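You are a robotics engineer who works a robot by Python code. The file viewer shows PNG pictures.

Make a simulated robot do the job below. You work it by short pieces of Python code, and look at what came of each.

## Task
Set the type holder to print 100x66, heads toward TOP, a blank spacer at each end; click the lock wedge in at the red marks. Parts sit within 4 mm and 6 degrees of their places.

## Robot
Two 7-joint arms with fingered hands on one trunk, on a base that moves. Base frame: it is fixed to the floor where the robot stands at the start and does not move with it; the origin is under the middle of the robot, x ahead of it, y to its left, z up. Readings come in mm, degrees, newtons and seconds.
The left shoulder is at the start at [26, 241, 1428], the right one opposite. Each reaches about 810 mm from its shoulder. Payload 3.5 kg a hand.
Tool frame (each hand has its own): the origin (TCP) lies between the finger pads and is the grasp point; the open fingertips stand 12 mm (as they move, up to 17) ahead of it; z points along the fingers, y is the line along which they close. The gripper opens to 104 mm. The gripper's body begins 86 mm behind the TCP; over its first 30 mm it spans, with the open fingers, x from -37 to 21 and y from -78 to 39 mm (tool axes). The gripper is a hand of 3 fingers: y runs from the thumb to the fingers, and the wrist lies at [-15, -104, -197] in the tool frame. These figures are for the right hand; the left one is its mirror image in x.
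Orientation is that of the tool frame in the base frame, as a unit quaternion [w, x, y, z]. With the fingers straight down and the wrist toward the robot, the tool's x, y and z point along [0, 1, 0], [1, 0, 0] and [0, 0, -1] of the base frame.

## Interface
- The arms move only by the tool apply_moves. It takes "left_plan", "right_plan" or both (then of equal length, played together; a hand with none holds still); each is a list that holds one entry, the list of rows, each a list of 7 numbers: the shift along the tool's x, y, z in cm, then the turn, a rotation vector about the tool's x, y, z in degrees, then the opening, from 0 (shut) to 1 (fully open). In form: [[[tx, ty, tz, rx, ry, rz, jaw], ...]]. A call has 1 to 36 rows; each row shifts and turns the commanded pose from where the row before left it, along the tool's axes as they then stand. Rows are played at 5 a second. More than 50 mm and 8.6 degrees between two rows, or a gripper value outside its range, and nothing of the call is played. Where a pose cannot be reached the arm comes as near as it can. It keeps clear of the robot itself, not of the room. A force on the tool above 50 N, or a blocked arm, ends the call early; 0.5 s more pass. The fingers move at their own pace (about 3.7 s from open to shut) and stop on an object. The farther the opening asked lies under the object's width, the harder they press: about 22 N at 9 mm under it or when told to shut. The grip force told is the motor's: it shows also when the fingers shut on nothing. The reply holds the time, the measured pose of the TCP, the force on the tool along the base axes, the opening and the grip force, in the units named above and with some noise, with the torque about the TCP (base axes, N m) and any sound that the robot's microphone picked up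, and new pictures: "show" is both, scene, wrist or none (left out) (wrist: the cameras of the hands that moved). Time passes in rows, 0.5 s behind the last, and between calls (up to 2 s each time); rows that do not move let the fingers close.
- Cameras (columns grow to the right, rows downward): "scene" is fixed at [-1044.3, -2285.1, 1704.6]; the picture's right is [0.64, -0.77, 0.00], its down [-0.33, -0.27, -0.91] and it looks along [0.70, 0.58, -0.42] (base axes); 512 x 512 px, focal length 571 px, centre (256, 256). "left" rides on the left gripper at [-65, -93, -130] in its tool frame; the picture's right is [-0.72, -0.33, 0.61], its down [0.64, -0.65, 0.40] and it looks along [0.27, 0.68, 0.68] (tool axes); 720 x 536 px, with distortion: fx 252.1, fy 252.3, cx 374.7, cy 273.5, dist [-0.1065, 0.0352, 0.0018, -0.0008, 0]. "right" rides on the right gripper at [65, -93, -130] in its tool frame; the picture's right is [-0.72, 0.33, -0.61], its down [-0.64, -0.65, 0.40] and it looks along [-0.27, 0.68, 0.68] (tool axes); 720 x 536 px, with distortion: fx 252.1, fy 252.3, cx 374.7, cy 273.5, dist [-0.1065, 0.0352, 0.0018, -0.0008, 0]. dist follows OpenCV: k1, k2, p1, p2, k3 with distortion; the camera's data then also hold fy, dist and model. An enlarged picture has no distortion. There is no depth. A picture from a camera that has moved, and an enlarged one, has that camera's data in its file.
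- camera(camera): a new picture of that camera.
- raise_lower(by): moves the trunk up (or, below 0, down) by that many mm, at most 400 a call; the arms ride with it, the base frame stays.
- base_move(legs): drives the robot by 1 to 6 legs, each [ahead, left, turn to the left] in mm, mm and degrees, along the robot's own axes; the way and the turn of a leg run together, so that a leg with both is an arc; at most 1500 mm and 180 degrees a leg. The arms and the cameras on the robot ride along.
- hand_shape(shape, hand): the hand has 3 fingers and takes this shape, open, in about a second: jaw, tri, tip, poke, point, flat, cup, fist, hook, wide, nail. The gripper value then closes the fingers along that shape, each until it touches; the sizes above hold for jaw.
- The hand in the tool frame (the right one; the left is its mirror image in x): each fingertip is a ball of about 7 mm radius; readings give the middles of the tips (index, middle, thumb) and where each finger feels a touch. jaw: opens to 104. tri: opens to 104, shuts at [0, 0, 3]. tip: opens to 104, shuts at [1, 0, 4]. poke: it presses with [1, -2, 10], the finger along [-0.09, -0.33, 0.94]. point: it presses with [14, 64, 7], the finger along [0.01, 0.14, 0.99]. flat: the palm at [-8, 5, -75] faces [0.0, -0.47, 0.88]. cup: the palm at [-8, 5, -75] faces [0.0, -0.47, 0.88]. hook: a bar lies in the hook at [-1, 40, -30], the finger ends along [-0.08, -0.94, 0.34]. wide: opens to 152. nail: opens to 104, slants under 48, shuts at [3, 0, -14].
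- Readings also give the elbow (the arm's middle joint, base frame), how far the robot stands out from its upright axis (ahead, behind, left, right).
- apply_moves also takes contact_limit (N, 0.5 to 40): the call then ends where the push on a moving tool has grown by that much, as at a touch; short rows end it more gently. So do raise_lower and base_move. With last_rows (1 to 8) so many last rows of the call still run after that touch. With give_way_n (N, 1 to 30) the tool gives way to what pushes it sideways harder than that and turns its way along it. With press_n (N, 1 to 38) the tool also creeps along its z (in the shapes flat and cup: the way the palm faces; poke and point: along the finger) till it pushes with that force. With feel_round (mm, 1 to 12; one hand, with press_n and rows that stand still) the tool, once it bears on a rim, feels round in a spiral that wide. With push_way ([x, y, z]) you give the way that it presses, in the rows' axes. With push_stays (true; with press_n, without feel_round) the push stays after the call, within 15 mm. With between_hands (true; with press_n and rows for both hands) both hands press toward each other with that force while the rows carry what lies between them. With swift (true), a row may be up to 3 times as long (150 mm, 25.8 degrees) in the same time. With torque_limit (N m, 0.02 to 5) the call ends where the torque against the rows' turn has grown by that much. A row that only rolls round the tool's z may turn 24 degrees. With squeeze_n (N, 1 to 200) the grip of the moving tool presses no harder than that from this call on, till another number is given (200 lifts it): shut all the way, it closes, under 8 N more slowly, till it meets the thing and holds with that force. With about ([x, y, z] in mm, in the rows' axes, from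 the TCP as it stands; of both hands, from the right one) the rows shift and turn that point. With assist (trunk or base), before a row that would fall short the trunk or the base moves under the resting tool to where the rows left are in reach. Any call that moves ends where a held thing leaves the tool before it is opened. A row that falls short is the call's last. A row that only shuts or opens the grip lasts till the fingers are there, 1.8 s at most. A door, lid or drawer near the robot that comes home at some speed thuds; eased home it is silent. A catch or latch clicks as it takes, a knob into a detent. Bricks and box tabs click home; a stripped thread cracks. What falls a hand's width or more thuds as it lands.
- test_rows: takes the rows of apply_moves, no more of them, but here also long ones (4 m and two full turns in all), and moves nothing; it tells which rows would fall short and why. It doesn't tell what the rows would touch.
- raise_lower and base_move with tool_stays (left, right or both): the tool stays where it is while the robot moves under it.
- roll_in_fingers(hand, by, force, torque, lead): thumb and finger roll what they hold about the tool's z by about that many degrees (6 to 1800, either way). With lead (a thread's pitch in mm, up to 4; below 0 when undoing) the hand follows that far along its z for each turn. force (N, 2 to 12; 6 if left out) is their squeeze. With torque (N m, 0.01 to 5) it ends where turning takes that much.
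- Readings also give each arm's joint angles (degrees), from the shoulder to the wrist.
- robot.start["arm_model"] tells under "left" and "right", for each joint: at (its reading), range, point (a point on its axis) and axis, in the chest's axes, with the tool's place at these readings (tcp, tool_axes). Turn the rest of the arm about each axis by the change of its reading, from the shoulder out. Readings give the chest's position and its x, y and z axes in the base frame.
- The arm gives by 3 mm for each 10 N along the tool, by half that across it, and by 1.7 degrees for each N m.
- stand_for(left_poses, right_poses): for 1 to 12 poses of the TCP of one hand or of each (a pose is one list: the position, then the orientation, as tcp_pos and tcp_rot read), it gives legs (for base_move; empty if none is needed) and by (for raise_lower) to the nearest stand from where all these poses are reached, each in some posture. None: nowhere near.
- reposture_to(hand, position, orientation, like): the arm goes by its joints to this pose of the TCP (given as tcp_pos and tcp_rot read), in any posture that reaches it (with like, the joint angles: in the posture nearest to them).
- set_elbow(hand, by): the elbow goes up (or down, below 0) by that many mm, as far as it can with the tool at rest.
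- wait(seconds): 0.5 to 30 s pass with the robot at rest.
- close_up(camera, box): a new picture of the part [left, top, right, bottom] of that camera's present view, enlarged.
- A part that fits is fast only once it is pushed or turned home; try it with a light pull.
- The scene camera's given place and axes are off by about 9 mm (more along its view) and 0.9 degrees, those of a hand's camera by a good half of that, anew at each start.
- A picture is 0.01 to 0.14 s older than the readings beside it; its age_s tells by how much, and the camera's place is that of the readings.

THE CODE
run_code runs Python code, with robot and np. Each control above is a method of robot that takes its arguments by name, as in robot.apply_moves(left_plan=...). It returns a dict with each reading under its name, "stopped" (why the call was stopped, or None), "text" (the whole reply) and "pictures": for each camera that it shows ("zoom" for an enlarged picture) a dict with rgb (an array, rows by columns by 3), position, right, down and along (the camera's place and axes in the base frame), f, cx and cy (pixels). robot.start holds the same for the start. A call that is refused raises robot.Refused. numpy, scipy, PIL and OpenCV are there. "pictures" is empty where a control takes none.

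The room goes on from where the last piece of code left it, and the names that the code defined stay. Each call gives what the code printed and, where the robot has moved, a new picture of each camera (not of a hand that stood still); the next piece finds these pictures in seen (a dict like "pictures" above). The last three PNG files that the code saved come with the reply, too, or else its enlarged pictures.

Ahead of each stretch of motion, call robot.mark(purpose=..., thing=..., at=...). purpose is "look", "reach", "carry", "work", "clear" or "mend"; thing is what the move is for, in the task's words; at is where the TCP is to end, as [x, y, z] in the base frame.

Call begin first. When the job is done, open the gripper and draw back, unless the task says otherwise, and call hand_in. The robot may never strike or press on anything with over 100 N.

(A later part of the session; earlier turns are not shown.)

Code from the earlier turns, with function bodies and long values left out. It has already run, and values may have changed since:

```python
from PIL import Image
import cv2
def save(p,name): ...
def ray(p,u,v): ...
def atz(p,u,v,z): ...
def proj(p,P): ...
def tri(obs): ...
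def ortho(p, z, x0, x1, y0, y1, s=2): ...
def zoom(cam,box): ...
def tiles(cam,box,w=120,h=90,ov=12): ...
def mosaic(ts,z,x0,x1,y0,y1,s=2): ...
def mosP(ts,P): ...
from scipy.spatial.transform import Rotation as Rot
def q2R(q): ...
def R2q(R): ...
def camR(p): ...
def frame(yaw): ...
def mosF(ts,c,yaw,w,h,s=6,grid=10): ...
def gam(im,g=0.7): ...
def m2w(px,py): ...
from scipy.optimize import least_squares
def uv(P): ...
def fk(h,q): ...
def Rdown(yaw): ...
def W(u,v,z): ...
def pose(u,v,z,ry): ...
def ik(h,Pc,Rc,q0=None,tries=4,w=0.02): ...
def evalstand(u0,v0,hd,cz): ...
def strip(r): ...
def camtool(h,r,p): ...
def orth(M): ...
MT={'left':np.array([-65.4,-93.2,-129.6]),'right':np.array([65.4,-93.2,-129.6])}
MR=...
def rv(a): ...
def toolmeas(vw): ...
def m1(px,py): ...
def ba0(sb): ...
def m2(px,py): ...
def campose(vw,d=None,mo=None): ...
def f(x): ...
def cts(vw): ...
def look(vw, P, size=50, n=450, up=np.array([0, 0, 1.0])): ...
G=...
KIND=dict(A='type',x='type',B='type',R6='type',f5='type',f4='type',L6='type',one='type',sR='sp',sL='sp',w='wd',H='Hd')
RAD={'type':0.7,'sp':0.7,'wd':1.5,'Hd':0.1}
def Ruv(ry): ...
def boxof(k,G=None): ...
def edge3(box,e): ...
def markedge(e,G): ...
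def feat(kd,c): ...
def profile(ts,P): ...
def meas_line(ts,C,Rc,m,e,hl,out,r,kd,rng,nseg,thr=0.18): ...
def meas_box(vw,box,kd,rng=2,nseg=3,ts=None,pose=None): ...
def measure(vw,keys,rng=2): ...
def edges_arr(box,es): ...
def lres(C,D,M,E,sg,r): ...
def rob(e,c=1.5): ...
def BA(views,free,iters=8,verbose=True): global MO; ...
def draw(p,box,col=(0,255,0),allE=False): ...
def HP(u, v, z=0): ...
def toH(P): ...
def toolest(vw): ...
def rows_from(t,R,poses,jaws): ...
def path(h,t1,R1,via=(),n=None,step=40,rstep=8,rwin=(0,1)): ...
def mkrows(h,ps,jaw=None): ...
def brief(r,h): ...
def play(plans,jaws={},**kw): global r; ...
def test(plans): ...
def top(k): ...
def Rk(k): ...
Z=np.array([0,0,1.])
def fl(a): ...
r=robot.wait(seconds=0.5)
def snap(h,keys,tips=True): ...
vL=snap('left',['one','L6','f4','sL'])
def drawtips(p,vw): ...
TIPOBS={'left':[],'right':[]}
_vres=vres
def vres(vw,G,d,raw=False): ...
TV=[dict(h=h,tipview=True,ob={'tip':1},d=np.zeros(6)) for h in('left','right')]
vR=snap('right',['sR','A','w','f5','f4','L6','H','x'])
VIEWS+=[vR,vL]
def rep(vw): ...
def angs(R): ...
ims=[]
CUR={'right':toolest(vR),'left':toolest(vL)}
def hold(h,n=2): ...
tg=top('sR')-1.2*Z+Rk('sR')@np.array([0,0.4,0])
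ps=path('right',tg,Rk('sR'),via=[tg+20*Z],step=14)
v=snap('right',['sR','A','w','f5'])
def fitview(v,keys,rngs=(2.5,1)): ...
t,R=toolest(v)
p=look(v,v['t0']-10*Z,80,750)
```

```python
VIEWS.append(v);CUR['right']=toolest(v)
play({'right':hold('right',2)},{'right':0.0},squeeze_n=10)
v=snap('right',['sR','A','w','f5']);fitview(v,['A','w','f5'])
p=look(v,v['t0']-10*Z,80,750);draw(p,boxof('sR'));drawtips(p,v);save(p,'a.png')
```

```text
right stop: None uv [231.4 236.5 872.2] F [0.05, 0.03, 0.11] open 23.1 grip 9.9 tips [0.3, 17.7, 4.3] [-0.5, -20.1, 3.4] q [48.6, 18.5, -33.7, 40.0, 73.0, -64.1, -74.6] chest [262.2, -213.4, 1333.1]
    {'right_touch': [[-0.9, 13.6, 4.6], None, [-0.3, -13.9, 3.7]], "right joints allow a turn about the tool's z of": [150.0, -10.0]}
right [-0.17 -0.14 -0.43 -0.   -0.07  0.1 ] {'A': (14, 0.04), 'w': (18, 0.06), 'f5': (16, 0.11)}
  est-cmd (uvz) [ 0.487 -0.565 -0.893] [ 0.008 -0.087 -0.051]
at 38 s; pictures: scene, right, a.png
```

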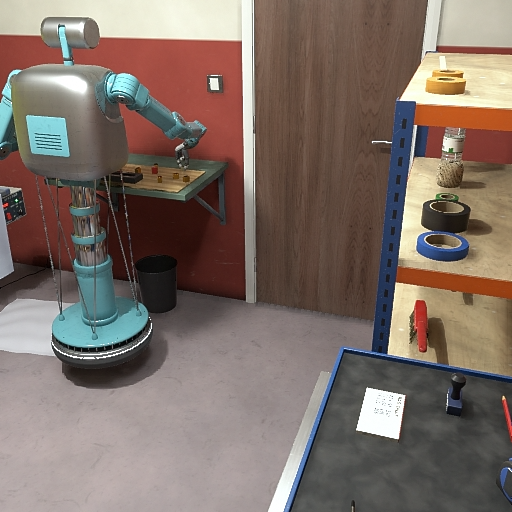

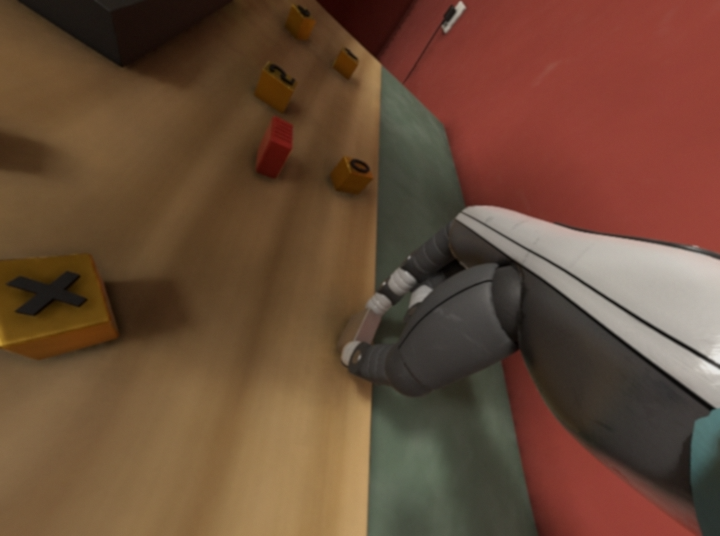

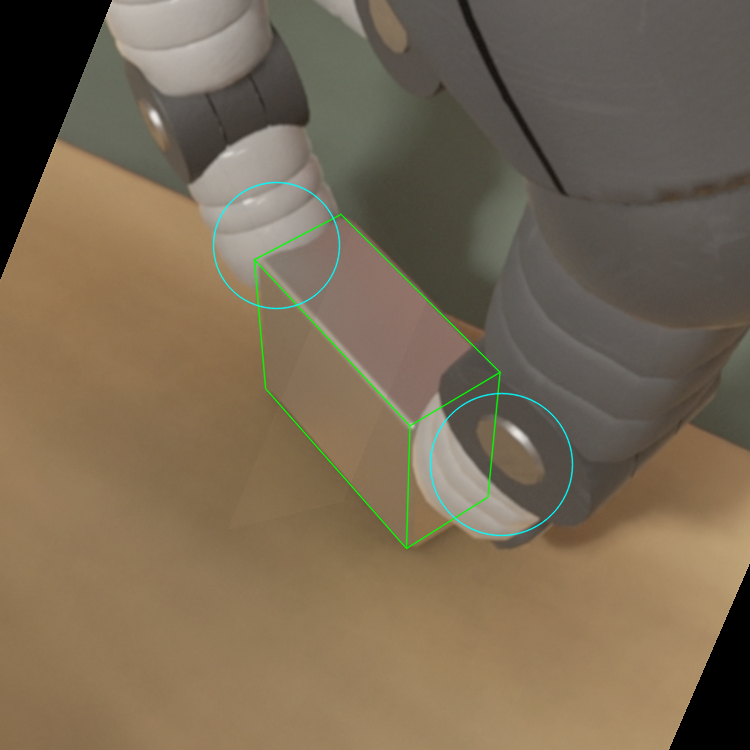

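```python
t,R=toolest(v);print(R.T@(top('sR')-t))
FL=np.diag([-1.,1,-1])   # part axes in the tool frame
HELD={'right':dict(k='sR',c=np.array([0.5,-0.5,-1.1+11.0]),R=R.T@boxof('sR')[1])}
CUR['right']=((CUR['right'][0]+t)/2,R)
def RH(): return boxof('H')[1]
def toolfor(h,u,v,zb):
    # tool pose that puts the held part upright at (u,v) with its bottom zb over the holder's top
    o=HELD[h];R=RH()@o['R'].T;c=HP(u,v,zb+G[KIND[o['k']]][2]/2);return c-R@o['c'],R
def carry(h,u,zb=6,zc=940,**kw):
    t1,R1=toolfor(h,u,0,zb);t0=CUR[h][0]
    a=np.array([t0[0],t0[1],zc]);b=np.array([t1[0],t1[1],zc]);e=(b-a)/np.linalg.norm(b-a)
    return path(h,t1,R1,via=[t0+15*Z,a,a+50*e,b-50*e,b],step=36,rwin=(0.08,0.95),**kw)
ps=carry('right',72);print(len(ps));test({'right':ps})
robot.mark(purpose='carry',thing='blank spacer',at=fl(toolfor('right',75.3,0,-10)[0]))
play({'right':ps+[ps[-1]]*2})
v=snap('right',['H','f5','L6','f4','A','w']);fitview(v,['H','mk','f5','L6','f4','A'])
def heldbox(h,vw,o=None):
    o=HELD[h] if o is None else o;t,R=toolest(vw);kd=KIND[o['k']];return t+R@o['c'],R@o['R'],G[kd]/2,RAD[kd]
def line(p,a,b,col):
    q=proj(p,np.array([a,b]));cv2.line(p['rgb'],tuple(int(x) for x in np.round(q[0]*16)),tuple(int(x) for x in np.round(q[1]*16)),col,1,cv2.LINE_AA,4)
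def drawslot(p):
    c=[HP(a*81.4,b*14.3) for a,b in((-1,-1),(1,-1),(1,1),(-1,1))]
    for i in range(4): line(p,c[i],c[(i+1)%4],(255,255,0))
def showheld(v,size=70):
    b=heldbox(v['h'],v);p0=look(v,b[0],size,750);p=dict(p0,rgb=p0['rgb'].copy());draw(p,b);drawslot(p)
    Image.fromarray(np.hstack([p0['rgb'],p['rgb']])).save('a.png')
    print('held centre in holder',toH(b[0]),'bottom',toH(b[0]-b[1][:,2]*b[2][2]),'tilt',angs(RH().T@b[1]))
showheld(v)
```

```text
[ 0.469 -0.411 -1.55 ]
13
every row is in reach
right fingertips at the last pose, as now bent (base frame): [[594.0, -143.0, 902.0], [576.0, -159.0, 960.0], [558.0, -157.0, 903.0]]
right stop: None uv [ 78.8  13.6 904.7] F [-0.26, -0.13, -0.3] open 23.5 grip 10.6 tips [0.3, 17.7, 4.3] [-0.5, -20.1, 3.4] q [5.0, 13.5, -50.1, 119.0, -18.3, -86.5, 49.6] chest [262.1, -213.5, 1333.4]
    {'right_touch': [[-0.3, 12.9, 3.2], None, [-0.2, -15.3, 3.3]], "right joints allow a turn about the tool's z of": [30.0, -270.0]}
right [-0.3   0.58  0.66 -0.05  0.1   0.07] {'H': (28, 0.09), 'mk': (16, 0.11), 'f5': (15, 0.07), 'L6': (17, 0.05), 'f4': (17, 0.03), 'A': (15, 0.09)}
  est-cmd (uvz) [ 1.287  0.279 -0.025] [-0.311 -0.029  0.202]
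held centre in holder [73.293  0.224 17.01 ] bottom [73.299  0.164  5.978] tilt [-0.311 -0.029  0.202]
at 41 s; pictures: scene, right, a.png
```

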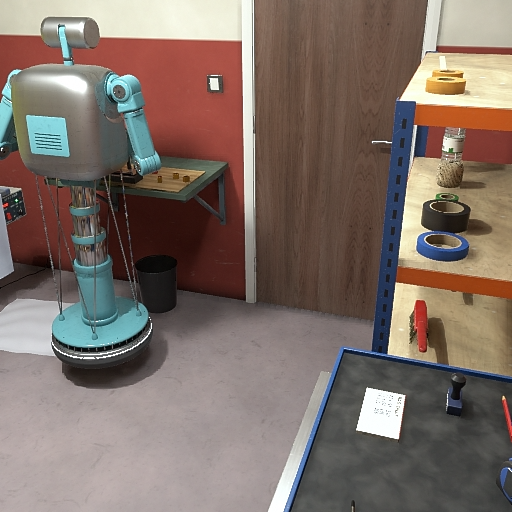

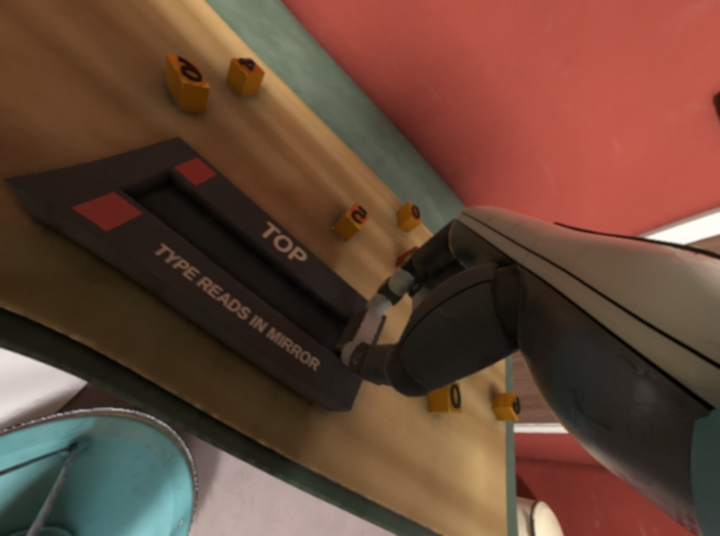

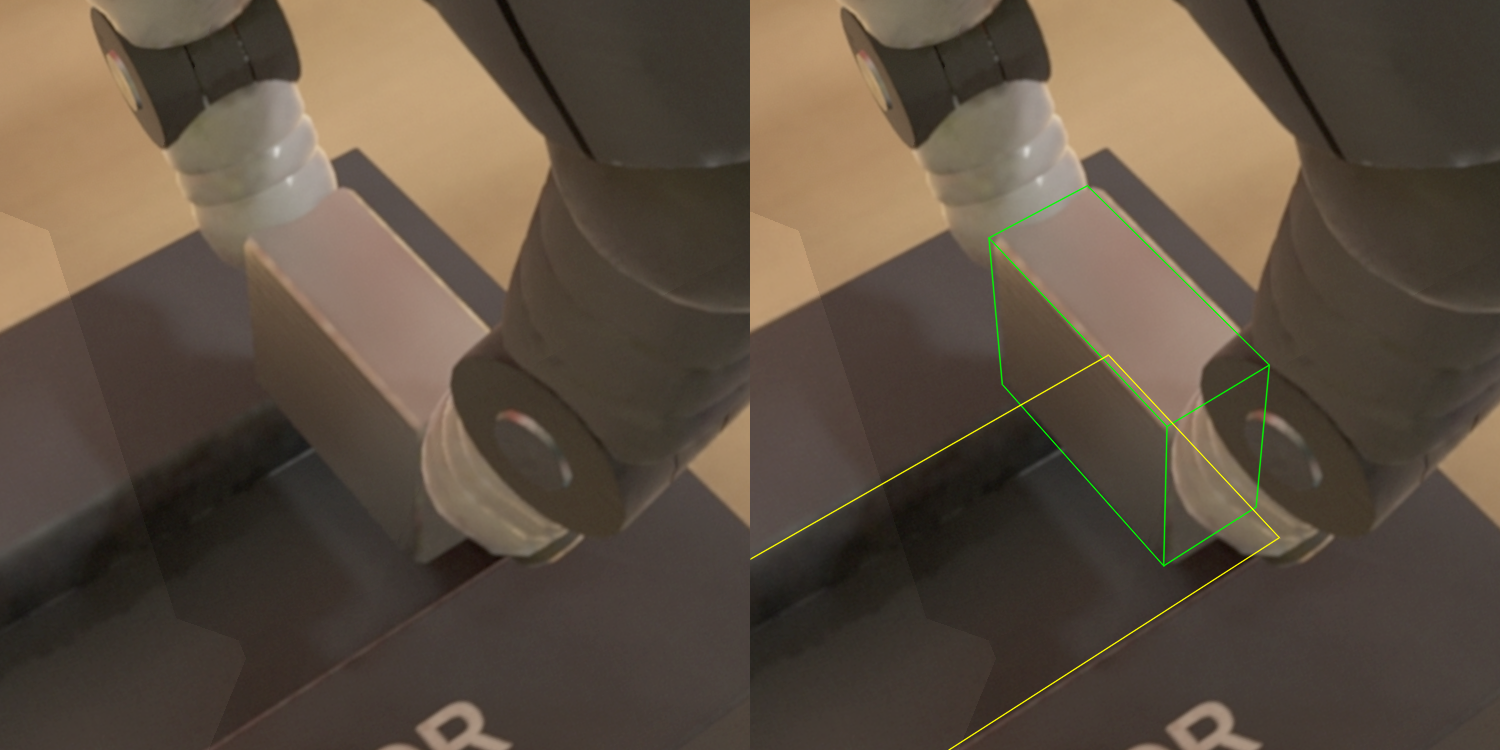

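```python
HELD['right']['c']+=[-0.55,-0.1,0]
VIEWS.append(v)
FREE=[k for k in G if k!='depth']
def recal(verbose=False):
    old={h:G['mo'+h].copy() for h in('left','right')}
    BA(VIEWS+TV,FREE,5,verbose)
    for h,o in HELD.items():
        a,b=old[h],G['mo'+h];Rr=rv(b[3:6])@rv(a[3:6]).T
        o['c']=MT[h]+b[:3]+Rr@(o['c']-MT[h]-a[:3]);o['R']=Rr@o['R']
    print('z0',G['z0'],'H',G['H'],G['Hd'],'mo',G['moleft'][:6],G['moright'][:6])
recal();rep(v);showheld(v);print(HELD)
CUR['right']=toolest(v)
ps=[toolfor('right',u,0,z) for u,z in((74,3.5),(74,0),(74.2,-3.5),(74.8,-7),(75.2,-9.5),(75.3,-10.5))]
play({'right':ps+[ps[-1]]*2},contact_limit=3)
v=snap('right',['H','f5','L6','f4','A']);fitview(v,['H','mk','f5','L6','f4','A']);showheld(v)
```

```text
z0 [850.904] H [ 4.261 12.975 -0.011] [199.527  79.681  27.823] mo [ 7.387 -5.13  -4.042  0.462 -0.165  0.002] [-2.556  7.983  5.304 -0.033 -0.36   0.201]
right [-0.23  0.4   0.38 -0.02  0.09  0.03] {'H': (28, 0.08), 'mk': (16, 0.09), 'f5': (15, 0.08), 'L6': (17, 0.03), 'f4': (17, 0.03), 'A': (15, 0.08)}
held centre in holder [73.819  0.139 17.028] bottom [73.827  0.081  6.02 ] tilt [-0.3   -0.039  0.208]
{'right': {'k': 'sR', 'c': array([-0.014, -0.719,  9.578]), 'R': array([[-1.   , -0.003, -0.003],
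       [-0.003,  1.   ,  0.004],
       [ 0.003,  0.004, -1.   ]])}}
right stop: None uv [ 78.6  13.  889.1] F [0.67, 0.27, 0.06] open 22.9 grip 9.8 tips [0.3, 17.7, 4.3] [-1.0, -20.0, 3.0] q [4.1, 13.6, -50.2, 116.5, -19.3, -83.6, 51.1] chest [262.2, -213.4, 1333.4]
    {'right_touch': [[-0.3, 13.1, 3.9], None, [0.0, -15.5, 3.1]], "right joints allow a turn about the tool's z of": [30.0, -260.0]}
right [ 0.22  0.2   0.09 -0.03  0.09 -0.08] {'H': (25, 0.09), 'mk': (16, 0.07), 'f5': (14, 0.09), 'L6': (17, 0.05), 'f4': (17, 0.02), 'A': (15, 0.04)}
  est-cmd (uvz) [-0.951 -0.355  1.097] [-0.272 -0.025 -0.252]
held centre in holder [74.35  -0.401  1.608] bottom [74.355 -0.453 -9.4  ] tilt [-0.272 -0.025 -0.252]
at 43 s; pictures: scene, right, a.png
```

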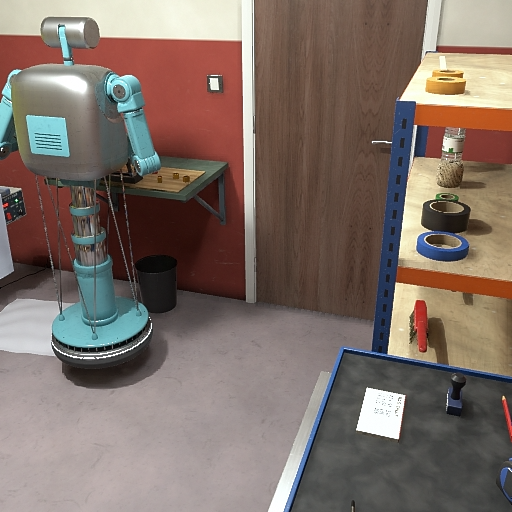

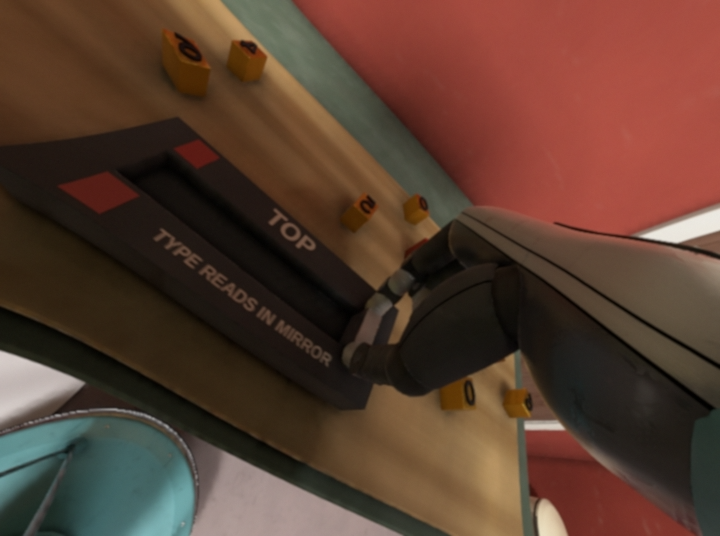

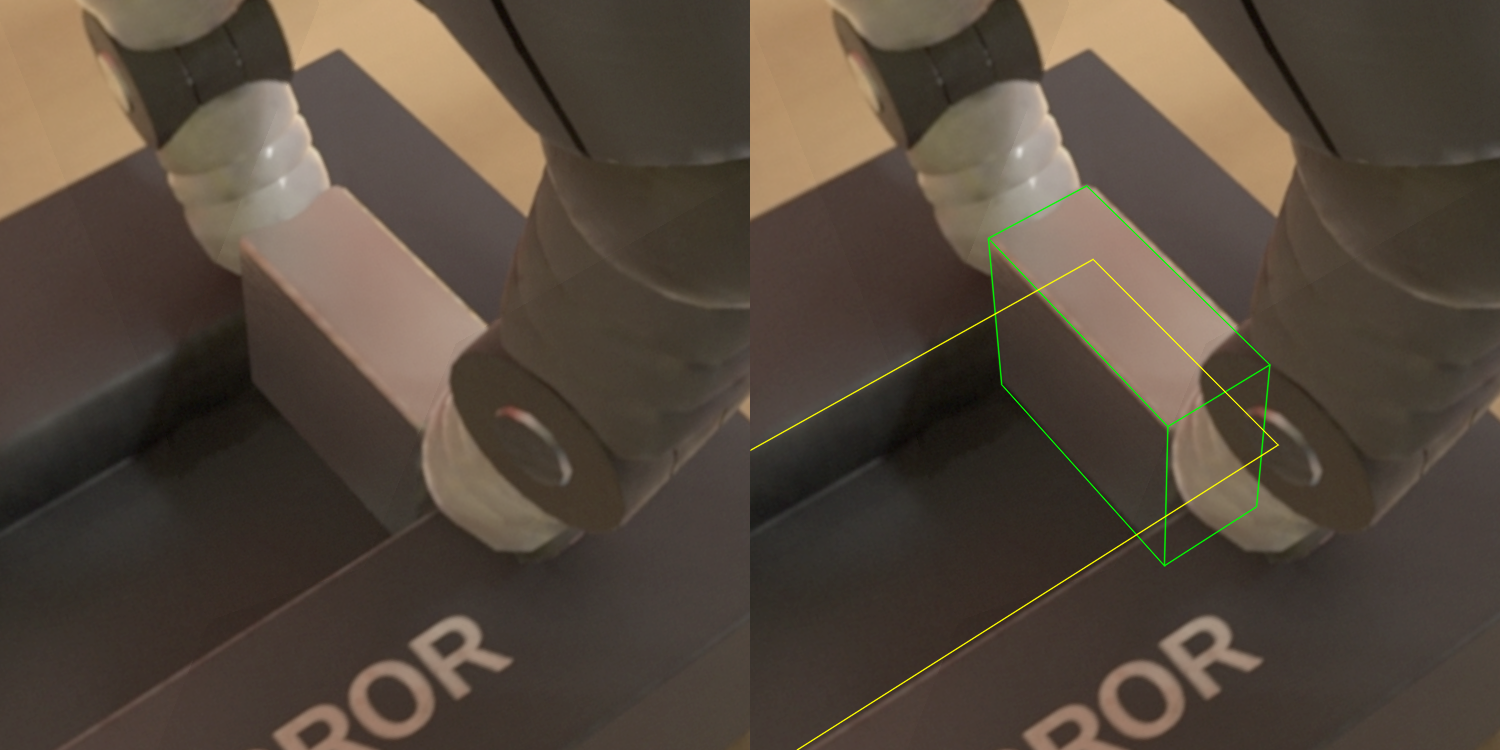

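```python
VIEWS.append(v);CUR['right']=toolest(v)
t1,_=toolfor('right',75.3,-0.1,-11.2);ps=[(t1,CUR['right'][1])]
play({'right':ps*3},contact_limit=2.5)
robot.mark(purpose='clear',thing='blank spacer',at=fl(CUR['right'][0]))
play({'right':hold('right',2)},{'right':0.42})
v=snap('right',['H','f5','L6','f4','A']);fitview(v,['H','mk','f5','L6','f4','A']);showheld(v)
```

```text
right stop: stopped in row 2 (right hand): the force on the tool changed by as much as was asked; the commanded pose now lies on the row's line, as far along as the tool got uv [ 79.4  12.9 888.4] F [0.4, 0.0, 1.0] open 22.9 grip 10.3 tips [0.3, 17.7, 4.3] [-1.0, -20.0, 3.0] q [4.0, 13.8, -50.1, 116.4, -19.2, -83.3, 51.1] chest [262.1, -213.4, 1333.4]
    {'right_touch': [[0.3, 13.8, 3.7], None, [0.9, -15.7, 3.3]], "right joints allow a turn about the tool's z of": [30.0, -260.0], 'stopped in row 2 (right hand)': "the force on the tool changed by as much as was asked; the commanded pose now lies on the row's line, as far along as the tool got"}
right stop: None uv [ 79.4  12.9 888.4] F [-0.05, -0.18, 0.48] open 44.1 grip 0.0 tips [0.3, 28.6, 3.8] [0.3, -29.8, 3.0] q [4.0, 13.8, -50.1, 116.4, -19.2, -83.3, 51.1] chest [262.1, -213.4, 1333.4]
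    {"right joints allow a turn about the tool's z of": [30.0, -260.0]}
right [ 0.2   0.22  0.24 -0.01  0.14 -0.07] {'H': (24, 0.1), 'mk': (16, 0.09), 'f5': (14, 0.1), 'L6': (17, 0.06), 'f4': (17, 0.03), 'A': (15, 0.13)}
  est-cmd (uvz) [0.035 0.526 0.537] [-0.189 -0.007 -0.061]
held centre in holder [75.268 -0.285  0.633] bottom [ 75.269  -0.342 -10.374] tilt [-0.296 -0.01  -0.25 ]
at 45 s; pictures: scene, right, a.png
```

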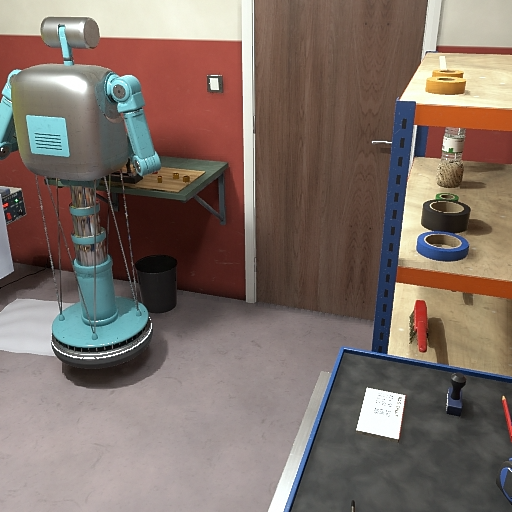

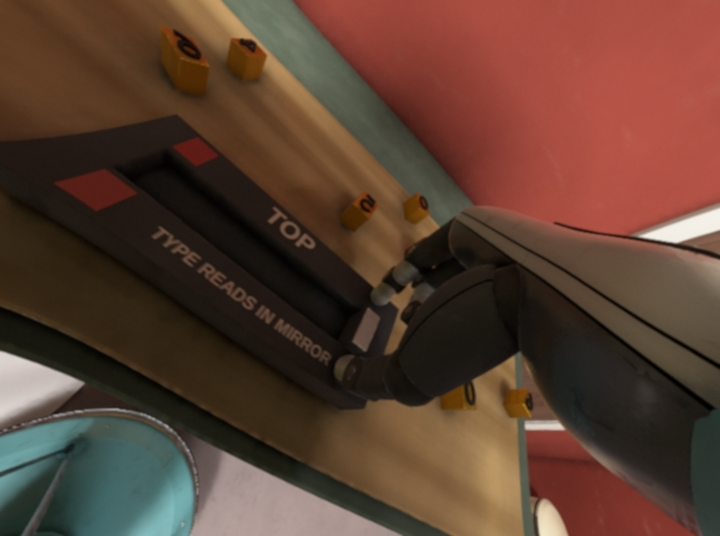

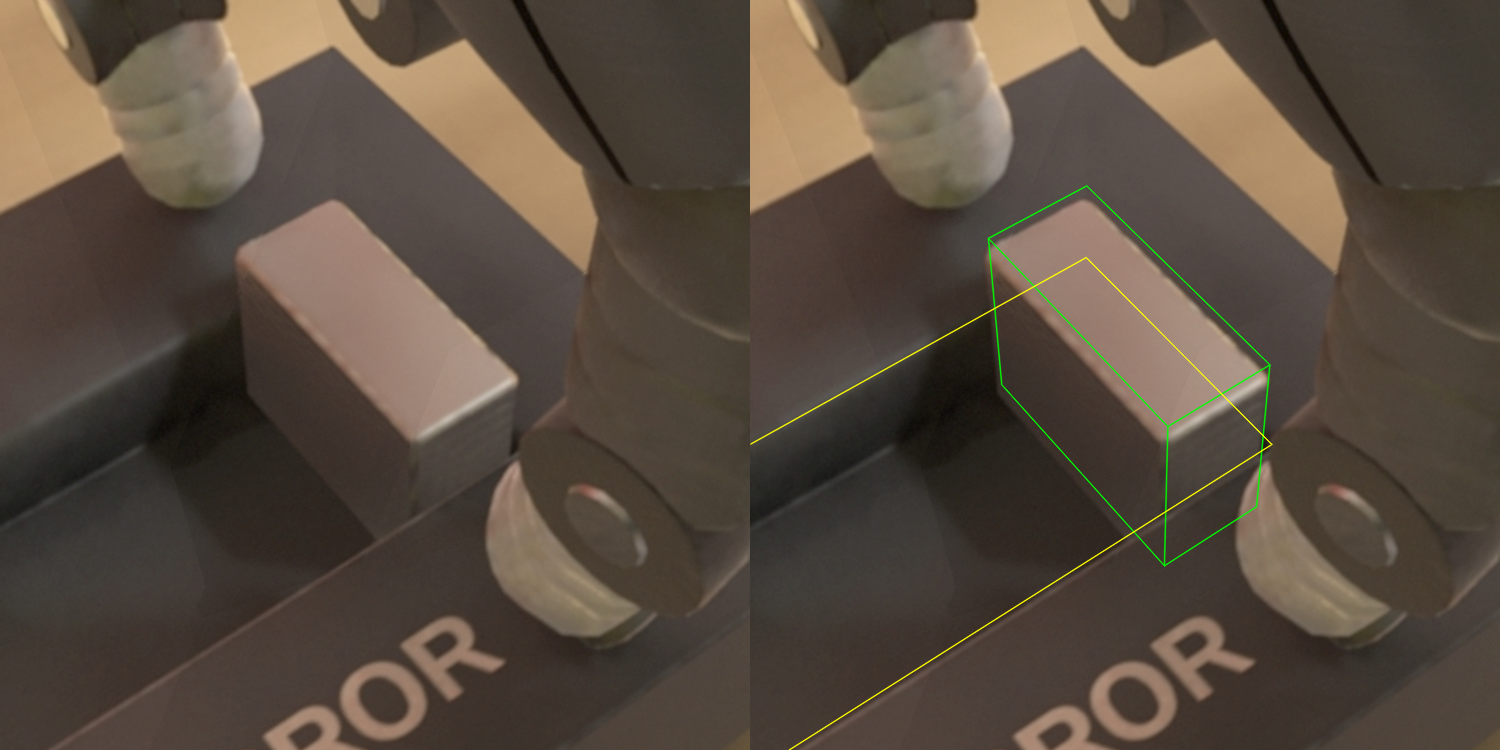

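```python
CUR['right']=toolest(v);HELD.pop('right');G['depth']=np.array([12.0])
G['sR@']=np.array([G['H'][0]+75.1,G['H'][1],0.])
def goto(h,k,hov=40,zc=935,R1=None,**kw):
    t0=CUR[h][0];t1=top(k)+hov*Z;R1=Rk(k) if R1 is None else R1
    a=np.array([t0[0],t0[1],zc]);b=np.array([t1[0],t1[1],zc]);e=(b-a)/np.linalg.norm(b-a)
    return path(h,t1,R1,via=[t0+15*Z,a,a+45*e,b-40*e,b-8*e],step=36,rwin=(0.12,1),**kw)
OFF={'right':np.array([0.3,-0.6,-2.4]),'left':np.array([-0.3,-0.6,-2.4])}   # the part's top in the tool frame
def down(h,k,dz=0):
    R=Rk(k);tg=top(k)-R@(OFF[h]+[0,0,dz]);return path(h,tg,R,via=[tg+20*Z],step=14)
def pad(a,b,extra=2):
    n=max(len(a),len(b))+extra;return a+[a[-1]]*(n-len(a)),b+[b[-1]]*(n-len(b))
CUR['left']=toolest(vL)
a,b=pad(goto('right','A'),down('left','one'))
robot.mark(purpose='reach',thing='type 1 (left hand) and type 0 (right hand)',at=fl(b[-1][0]))
play({'right':a,'left':b},{'right':0.42,'left':0.42})
vR=snap('right',['A','f5','f4','w','L6']);fitview(vR,['A','f5','f4','w','L6'])
v=snap('left',['one','L6','f4']);fitview(v,['one','L6','f4'])
def showpart(pairs,size=90):
    ims=[]
    for vw,k in pairs:
        t,R=toolest(vw);print(k,'top in tool',R.T@(top(k)-t),angs(R.T@Rk(k)))
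        p=look(vw,(t+boxof(k)[0])/2,size,600);draw(p,boxof(k));ims.append(drawtips(p,vw))
    Image.fromarray(np.hstack(ims)).save('a.png')
showpart([(v,'one'),(vR,'A')])
```

```text
right stop: None uv [ 88.5 215.1 916.6] F [-0.06, 0.43, -0.41] open 44.0 grip 0.1 tips [0.3, 28.6, 3.8] [0.3, -29.8, 3.0] q [36.0, 12.2, -41.0, 80.2, 23.5, -62.3, 10.9] chest [262.1, -213.4, 1333.4]
    {"left joints allow a turn about the tool's z of": [230.0, -50.0], "right joints allow a turn about the tool's z of": [100.0, -70.0]}
left stop: None uv [-316.2   25.   873.2] F [-0.2, -0.14, 0.14] open 43.1 grip 0.0 tips [0.1, 29.0, 4.6] [0.9, -29.1, 3.4] q [-18.3, 24.8, 0.2, 119.7, 4.3, -64.1, 32.3] chest [262.1, -213.4, 1333.4]
    {"left joints allow a turn about the tool's z of": [230.0, -50.0], "right joints allow a turn about the tool's z of": [100.0, -70.0]}
right [ 0.21  0.04 -0.07 -0.02 -0.01  0.01] {'A': (18, 0.05), 'f5': (14, 0.23), 'f4': (18, 0.16), 'w': (18, 0.11), 'L6': (8, 0.3)}
  est-cmd (uvz) [-0.506  0.365  0.038] [0.155 0.148 0.019]
left [ 0.82  0.17  0.31 -0.09 -0.07 -0.06] {'one': (14, 0.05), 'L6': (16, 0.06), 'f4': (17, 0.08)}
  est-cmd (uvz) [ 0.151  0.236 -0.742] [0.064 0.077 0.078]
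one top in tool [-0.083 -0.778 -3.143] [ 0.084 -0.055  0.078]
A top in tool [-0.325 -0.7   40.035] [ 0.206 -0.061  0.019]
at 48 s; pictures: scene, right, left, a.png
```

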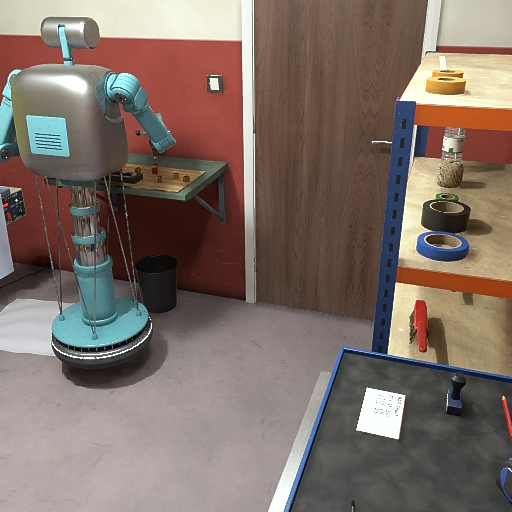

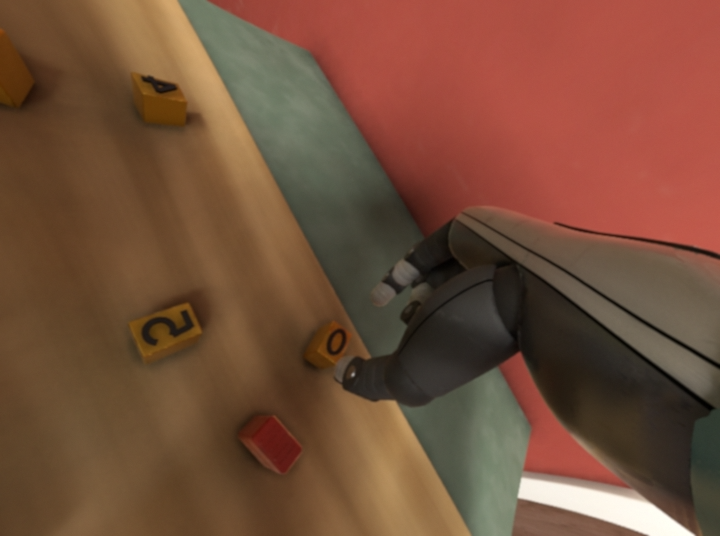

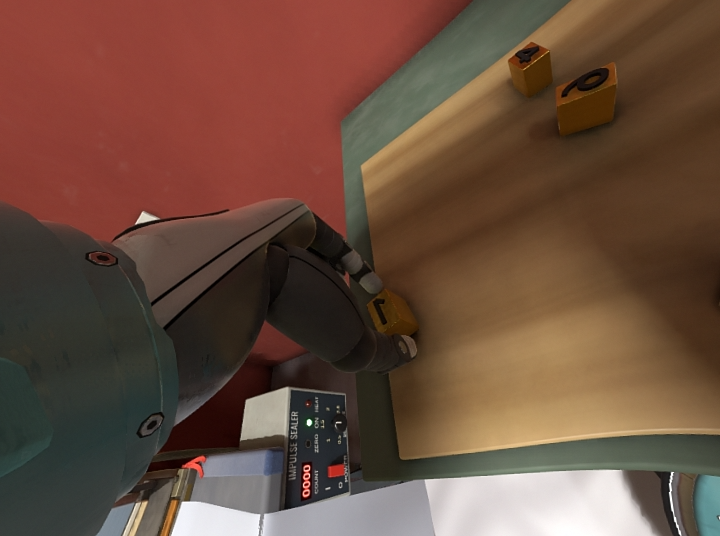

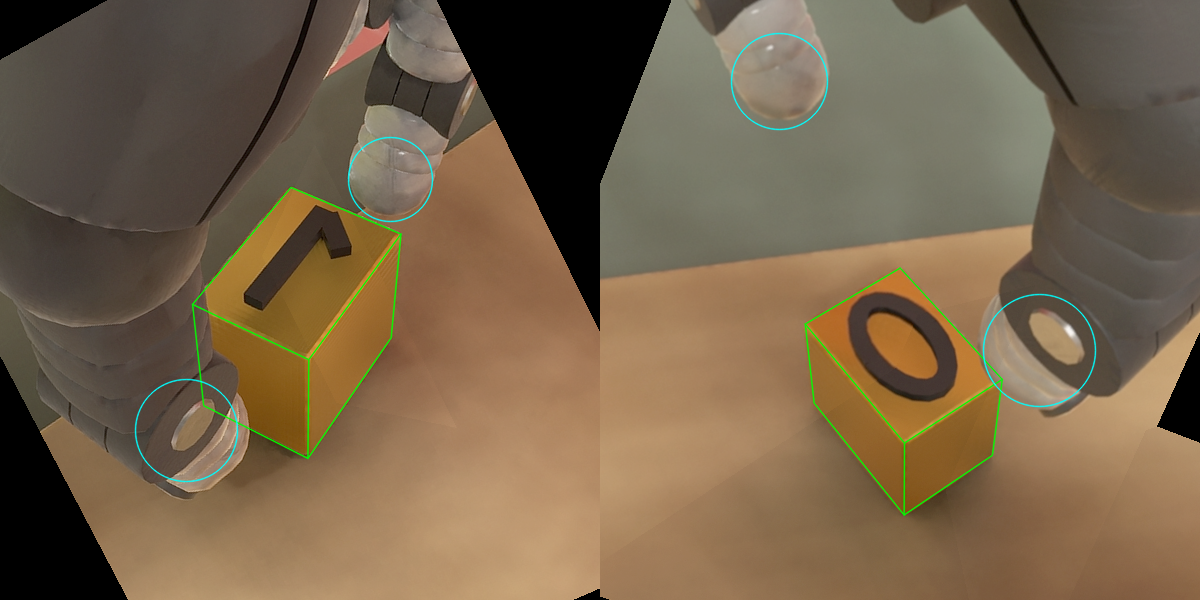

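```python
VIEWS+=[v,vR];recal()
def grab(h,k,v,sq=10):
    t,R=toolest(v);CUR[h]=(t,R);b=boxof(k)
    HELD[h]=dict(k=k,c=R.T@(b[0]-t),R=R.T@b[1])
    play({h:hold(h,2)},{h:0.0},squeeze_n=sq)
    ok=20<r[h+'_opening']<29 and r[h+'_gripper_force']>5
    print('grabbed',ok,HELD[h]['c']);return ok
def fitheld(v,rngs=(2,1)):
    h=v['h'];o0=HELD[h];kd=KIND[o0['k']];C,Rc=campose(v);x=np.zeros(6)
    mk=lambda x:dict(k=o0['k'],c=o0['c']+x[:3]+(rv(x[3:])-np.eye(3))@np.array([0,0,6.]),R=rv(x[3:])@o0['R'])
    for rng in rngs:
        ob=meas_box(v,heldbox(h,v,mk(x)),kd,rng,4)
        if len(ob)<5: print('too few edges');return
        es=[a[0] for a in ob];D=np.array([a[1] for a in ob])@Rc.T;sg=np.array([a[2] for a in ob])
        def e(x):
            b=heldbox(h,v,mk(x));M,E=edges_arr(b,es);return lres(C,D,M,E,sg,b[3])
        x=least_squares(lambda x:np.r_[rob(e(x)/0.12),x/[.6,.6,.25,1.5,2,1.5]],x).x
    print('held change',x.round(2),len(ob),np.median(abs(e(x))).round(2));HELD[h]=mk(x)
TABLE=['f5','f4','L6','sL','A','w','B','x','R6']
def snapH(h):
    v=snap(h,['H']+TABLE);fitview(v,['H','mk']+TABLE);return v
if grab('left','one',v):
    ps=carry('left',55.5,zc=935);test({'left':ps})
    robot.mark(purpose='carry',thing='type 1',at=fl(toolfor('left',59,0,-11.5)[0]))
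    play({'left':ps+[ps[-1]]*2})
    v=snapH('left');fitheld(v);showheld(v)
```

```text
z0 [850.842] H [ 4.327 12.822  0.012] [199.524  79.662  27.84 ] mo [ 7.353 -5.105 -4.144  0.482 -0.193 -0.02 ] [-2.586  8.093  5.264 -0.003 -0.368  0.176]
left stop: None uv [-316.3   24.9  873.1] F [0.25, 0.07, -0.05] open 23.4 grip 9.6 tips [-1.1, 17.1, 4.3] [-0.2, -21.3, 2.8] q [-18.3, 24.9, 0.2, 119.6, 4.3, -64.1, 32.3] chest [262.1, -213.4, 1333.4]
    {'left_touch': [[-0.9, 12.8, 3.7], None, [-1.4, -14.7, 3.1]], "left joints allow a turn about the tool's z of": [230.0, -50.0]}
grabbed True [-0.146 -0.832  9.628]
every row is in reach
left fingertips at the last pose, as now bent (base frame): [[587.0, -128.0, 905.0], [565.0, -126.0, 962.0], [551.0, -141.0, 906.0]]
left stop: None uv [ 61.2  13.5 909.2] F [0.2, 0.06, -1.06] open 22.2 grip 9.9 tips [-0.4, 17.8, 3.5] [-1.5, -19.8, 2.8] q [11.8, -0.2, -59.6, 105.1, -24.1, -90.1, 56.7] chest [262.1, -213.0, 1333.0]
    {'left_touch': [[0.1, 12.8, 4.0], None, [-0.9, -14.9, 2.7]], "left joints allow a turn about the tool's z of": [140.0, 0.0]}
left [ 0.61  0.83 -0.55  0.08  0.07  0.05] {'H': (27, 0.1), 'mk': (16, 0.16), 'f5': (7, 0.1), 'f4': (4, 0.16), 'L6': (16, 0.08), 'sL': (10, 0.18), 'A': (17, 0.13), 'w': (16, 0.28), 'B': (18, 0.05), 'x': (18, 0.05), 'R6': (17, 0.06)}
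  est-cmd (uvz) [0.643 0.553 0.777] [-0.085 -0.245  0.099]
held change [-0.19 -0.83  0.15  0.25 -0.83 -1.8 ] 16 0.04
held centre in holder [56.464 -0.319 19.416] bottom [56.706 -0.389  6.634] tilt [-0.329 -1.081  1.902]
at 54 s; pictures: scene, left, a.png
```

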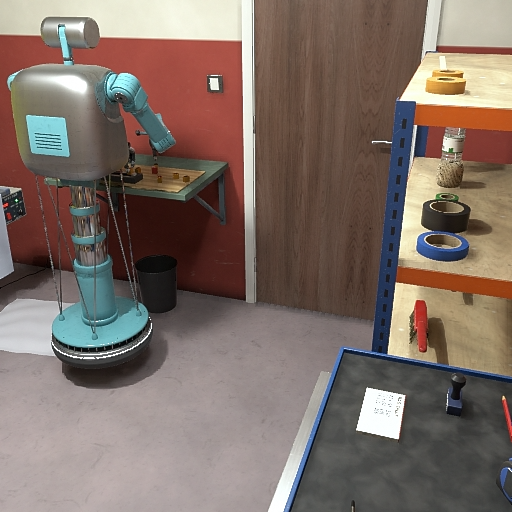

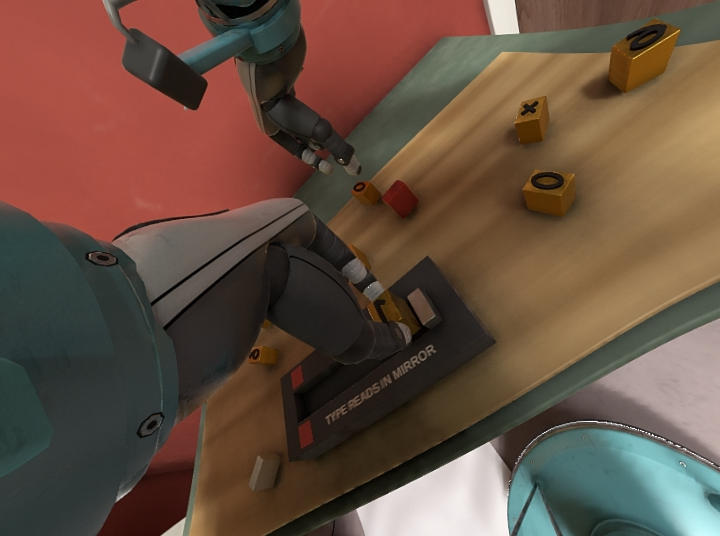

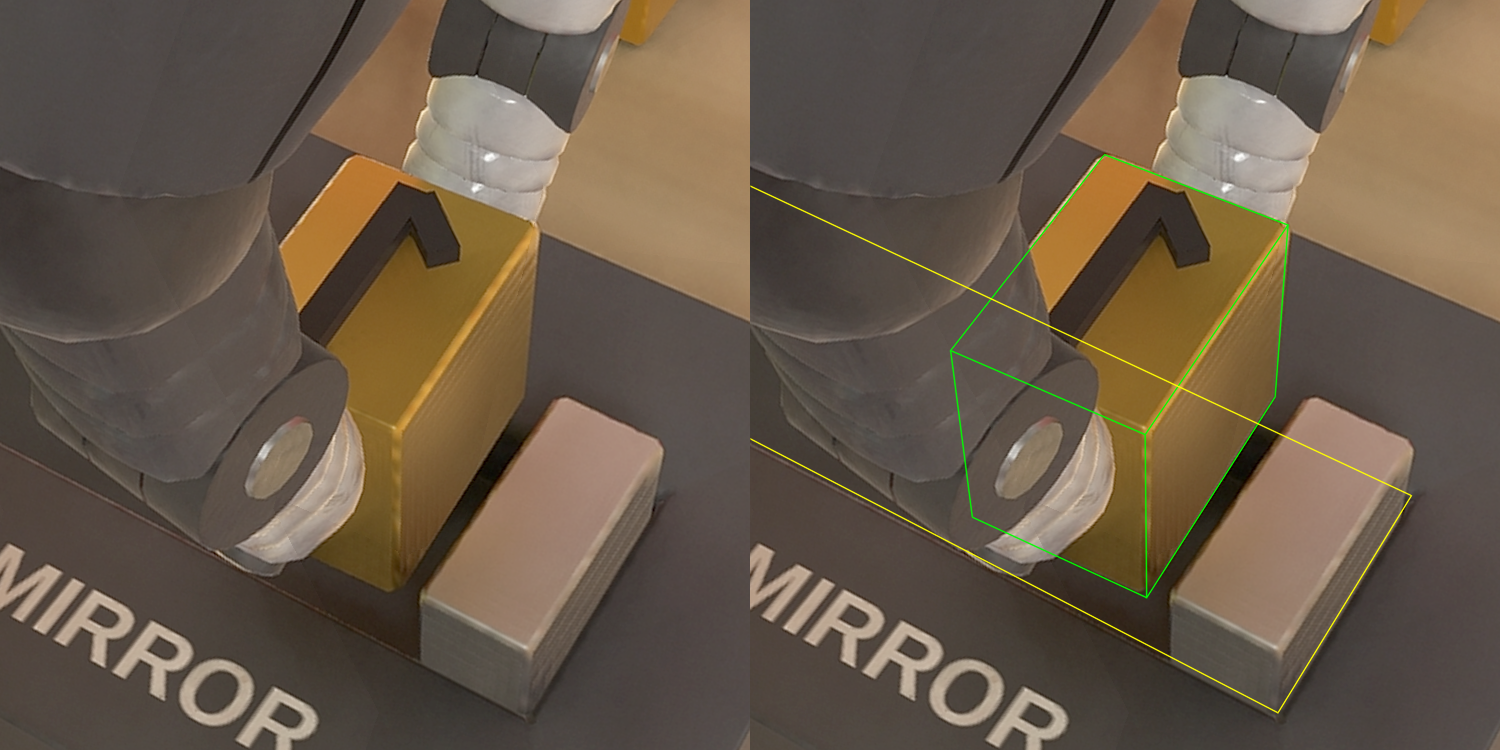

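```python
VIEWS.append(v);recal();rep(v)
def insert(h,v,u,u0=None,zend=-10.8,v0=0):
    CUR[h]=toolest(v);b=heldbox(h,v);z0=toH(b[0])[2]-b[2][2];u0=u-2.3 if u0 is None else u0
    zs=list(np.linspace(z0,2,max(2,int(np.ceil((z0-2)/4.5))+1))[1:])
    ps=[toolfor(h,a,v0,z) for a,z in[(u0,z) for z in zs]+[(u0,-1),(u0+.2,-4.5),((u0+u)/2,-8),(u-.2,zend+.7),(u,zend)]]
    play({h:ps+[ps[-1]]*2},contact_limit=3)
insert('left',v,59.2)
v=snapH('left');fitheld(v);showheld(v)
```

```text
z0 [850.701] H [ 4.272 12.828 -0.024] [199.579  79.668  27.85 ] mo [ 7.447 -4.85  -3.965  0.5   -0.165 -0.003] [-2.529  8.098  5.362  0.008 -0.36   0.202]
left [ 0.4   0.68 -0.53  0.07  0.04  0.04] {'H': (27, 0.11), 'mk': (16, 0.13), 'f5': (7, 0.07), 'f4': (4, 0.16), 'L6': (16, 0.06), 'sL': (10, 0.11), 'A': (17, 0.09), 'w': (16, 0.23), 'B': (18, 0.05), 'x': (18, 0.05), 'R6': (17, 0.04)}
left stop: None uv [ 62.4  13.3 891.2] F [1.06, 0.47, -1.38] open 22.5 grip 10.1 tips [-0.4, 17.8, 3.5] [0.2, -19.7, 2.0] q [11.8, 0.0, -60.5, 102.0, -24.3, -87.4, 56.6] chest [262.2, -213.0, 1333.0]
    {'left_touch': [[0.5, 13.9, 3.6], None, [0.8, -13.5, 3.0]], "left joints allow a turn about the tool's z of": [140.0, 0.0]}
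left [ 0.93 -0.48  0.74  0.02  0.15 -0.06] {'H': (27, 0.11), 'mk': (16, 0.17), 'L6': (12, 0.08), 'sL': (9, 0.09), 'A': (16, 0.12), 'w': (17, 0.29), 'B': (17, 0.04), 'x': (18, 0.04), 'R6': (13, 0.04)}
  est-cmd (uvz) [-0.965 -0.78   1.086] [-0.212  0.296  0.119]
held change [ 0.24  0.07 -0.08 -0.38 -0.4   0.8 ] 8 0.04
held centre in holder [57.992 -0.702  3.158] bottom [58.017 -0.67  -9.62 ] tilt [ 0.142 -0.11  -0.691]
at 56 s; pictures: scene, left, a.png
```

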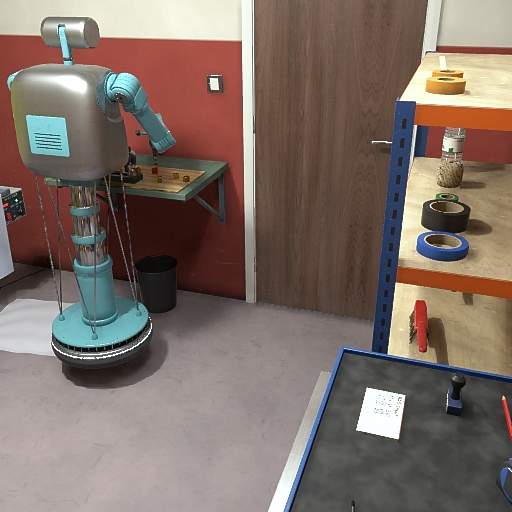

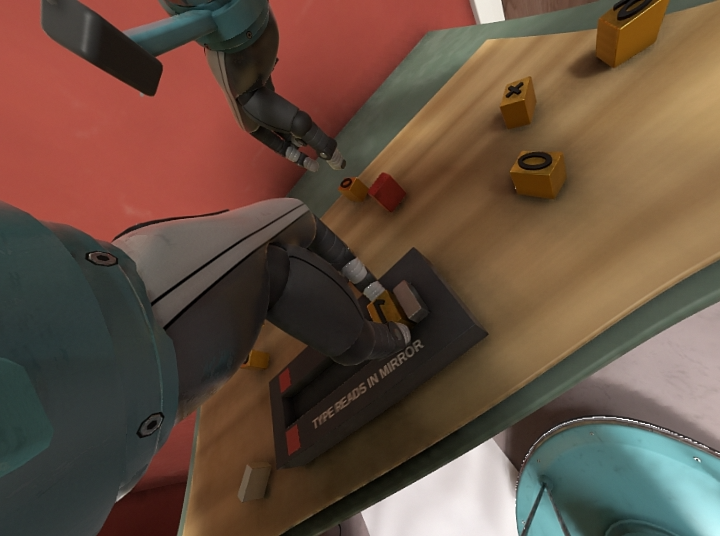

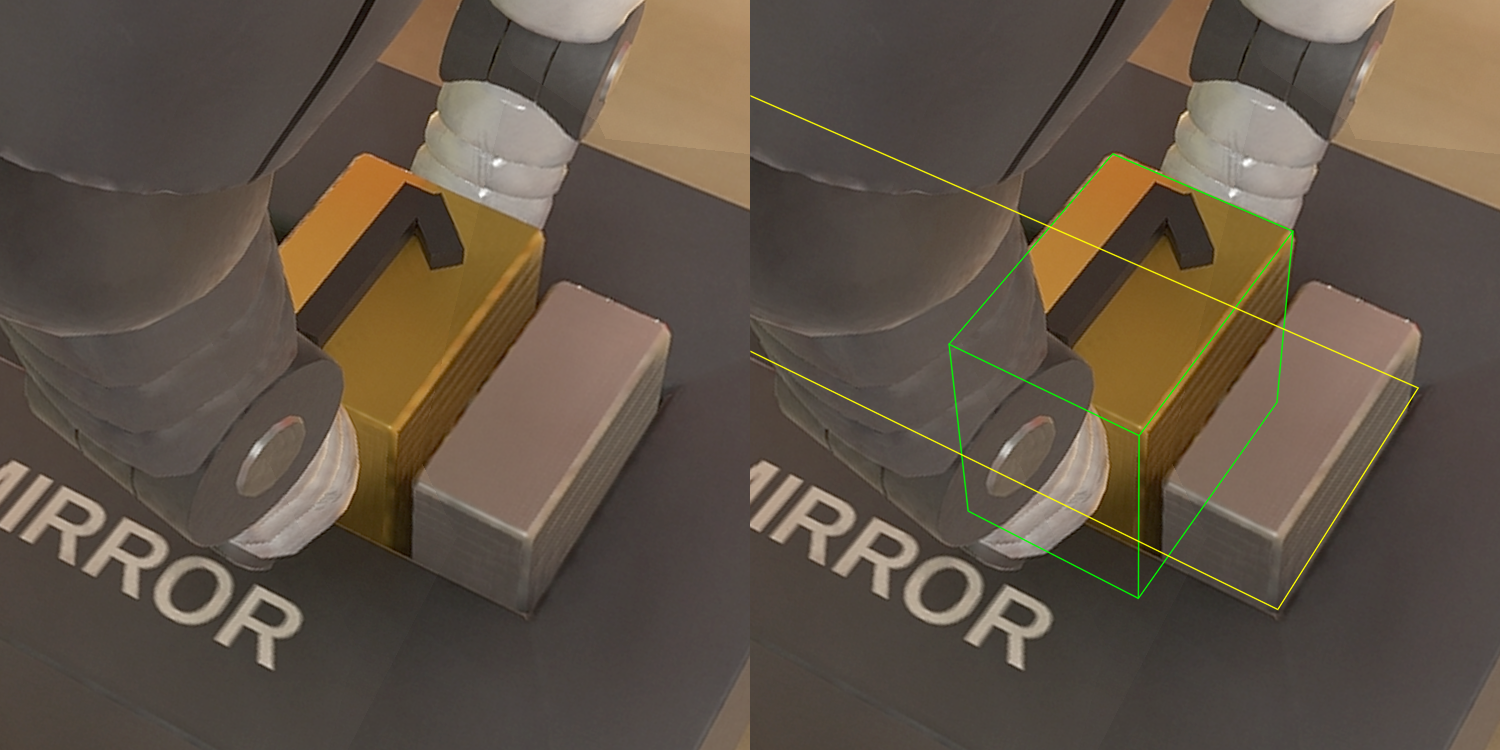

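```python
VIEWS.append(v)
def nudge(h,du,dv,dz,lim=2.5):
    t,R=CUR[h];play({h:[(t+RH()@np.array([du,dv,dz]),R)]*2},contact_limit=lim)
def release(h,name):
    robot.mark(purpose='clear',thing=name,at=fl(CUR[h][0]))
    play({h:hold(h,2)},{h:0.42})
CUR['left']=toolest(v)
nudge('left',1.1,0.5,-1.6);release('left','type 1')
v=snapH('left')
def placed(h,v):
    # fit the let-go part where it stands in the slot
    b=heldbox(h,v);k=HELD.pop(h)['k']+'@';q=uv(b[0]);G[k]=np.array([q[0],q[1],0.]);CUR[h]=toolest(v)
    C,Rc=campose(v);g0=G[k].copy()
    for rng in(1.5,0.8):
        ob=meas_box(v,boxof(k),KIND[k[:-1]],rng,4)
        ob=[a for a in ob if not(a[0][0]<2 and a[0][2]==-1)]
        if len(ob)<4: print('few edges');break
        es=[a[0] for a in ob];D=np.array([a[1] for a in ob])@Rc.T;sg=np.array([a[2] for a in ob])
        def e(x):
            b=boxof(k,dict(G,**{k:x}));M,E=edges_arr(b,es);return lres(C,D,M,E,sg,b[3])
        G[k]=least_squares(lambda x:np.r_[rob(e(x)/0.12),(x-g0)/[1,1,2]],G[k]).x
    print(k,'in holder',toH(boxof(k)[0]),G[k][2],len(ob))
    p0=look(v,boxof(k)[0],80,750);p=dict(p0,rgb=p0['rgb'].copy());drawslot(p)
    for kk in G:
        if '@' in kk: draw(p,boxof(kk))
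    Image.fromarray(np.hstack([p0['rgb'],p['rgb']])).save('a.png')
placed('left',v)
```

```text
left stop: None uv [ 62.8  12.1 891.1] F [2.2, 1.0, -0.1] open 22.3 grip 10.0 tips [-0.4, 17.8, 3.5] [0.2, -19.7, 2.0] q [11.8, 0.0, -60.7, 101.7, -24.4, -87.0, 56.5] chest [262.3, -212.9, 1333.0]
    {'left_touch': [[0.8, 14.0, 4.4], None, [0.2, -14.0, 2.3]], "left joints allow a turn about the tool's z of": [140.0, 0.0]}
left stop: None uv [ 62.9  12.1 891.1] F [0.57, 0.04, 0.04] open 42.5 grip 0.0 tips [0.2, 29.2, 3.9] [-0.4, -30.5, 3.4] q [11.8, 0.0, -60.6, 101.6, -24.2, -87.0, 56.4] chest [262.1, -213.0, 1333.0]
    {"left joints allow a turn about the tool's z of": [140.0, 0.0]}
left [ 0.72 -0.52 -0.1   0.05  0.1   0.08] {'H': (28, 0.11), 'mk': (16, 0.15), 'L6': (11, 0.1), 'sL': (10, 0.08), 'A': (16, 0.1), 'w': (16, 0.26), 'B': (17, 0.06), 'x': (18, 0.04), 'R6': (13, 0.02)}
  est-cmd (uvz) [ 0.272 -0.641  0.172] [ 0.023 -0.023 -0.454]
one@ in holder [58.324  0.148  0.778] -1.9280742217130287 9
at 58 s; pictures: scene, left, a.png
```

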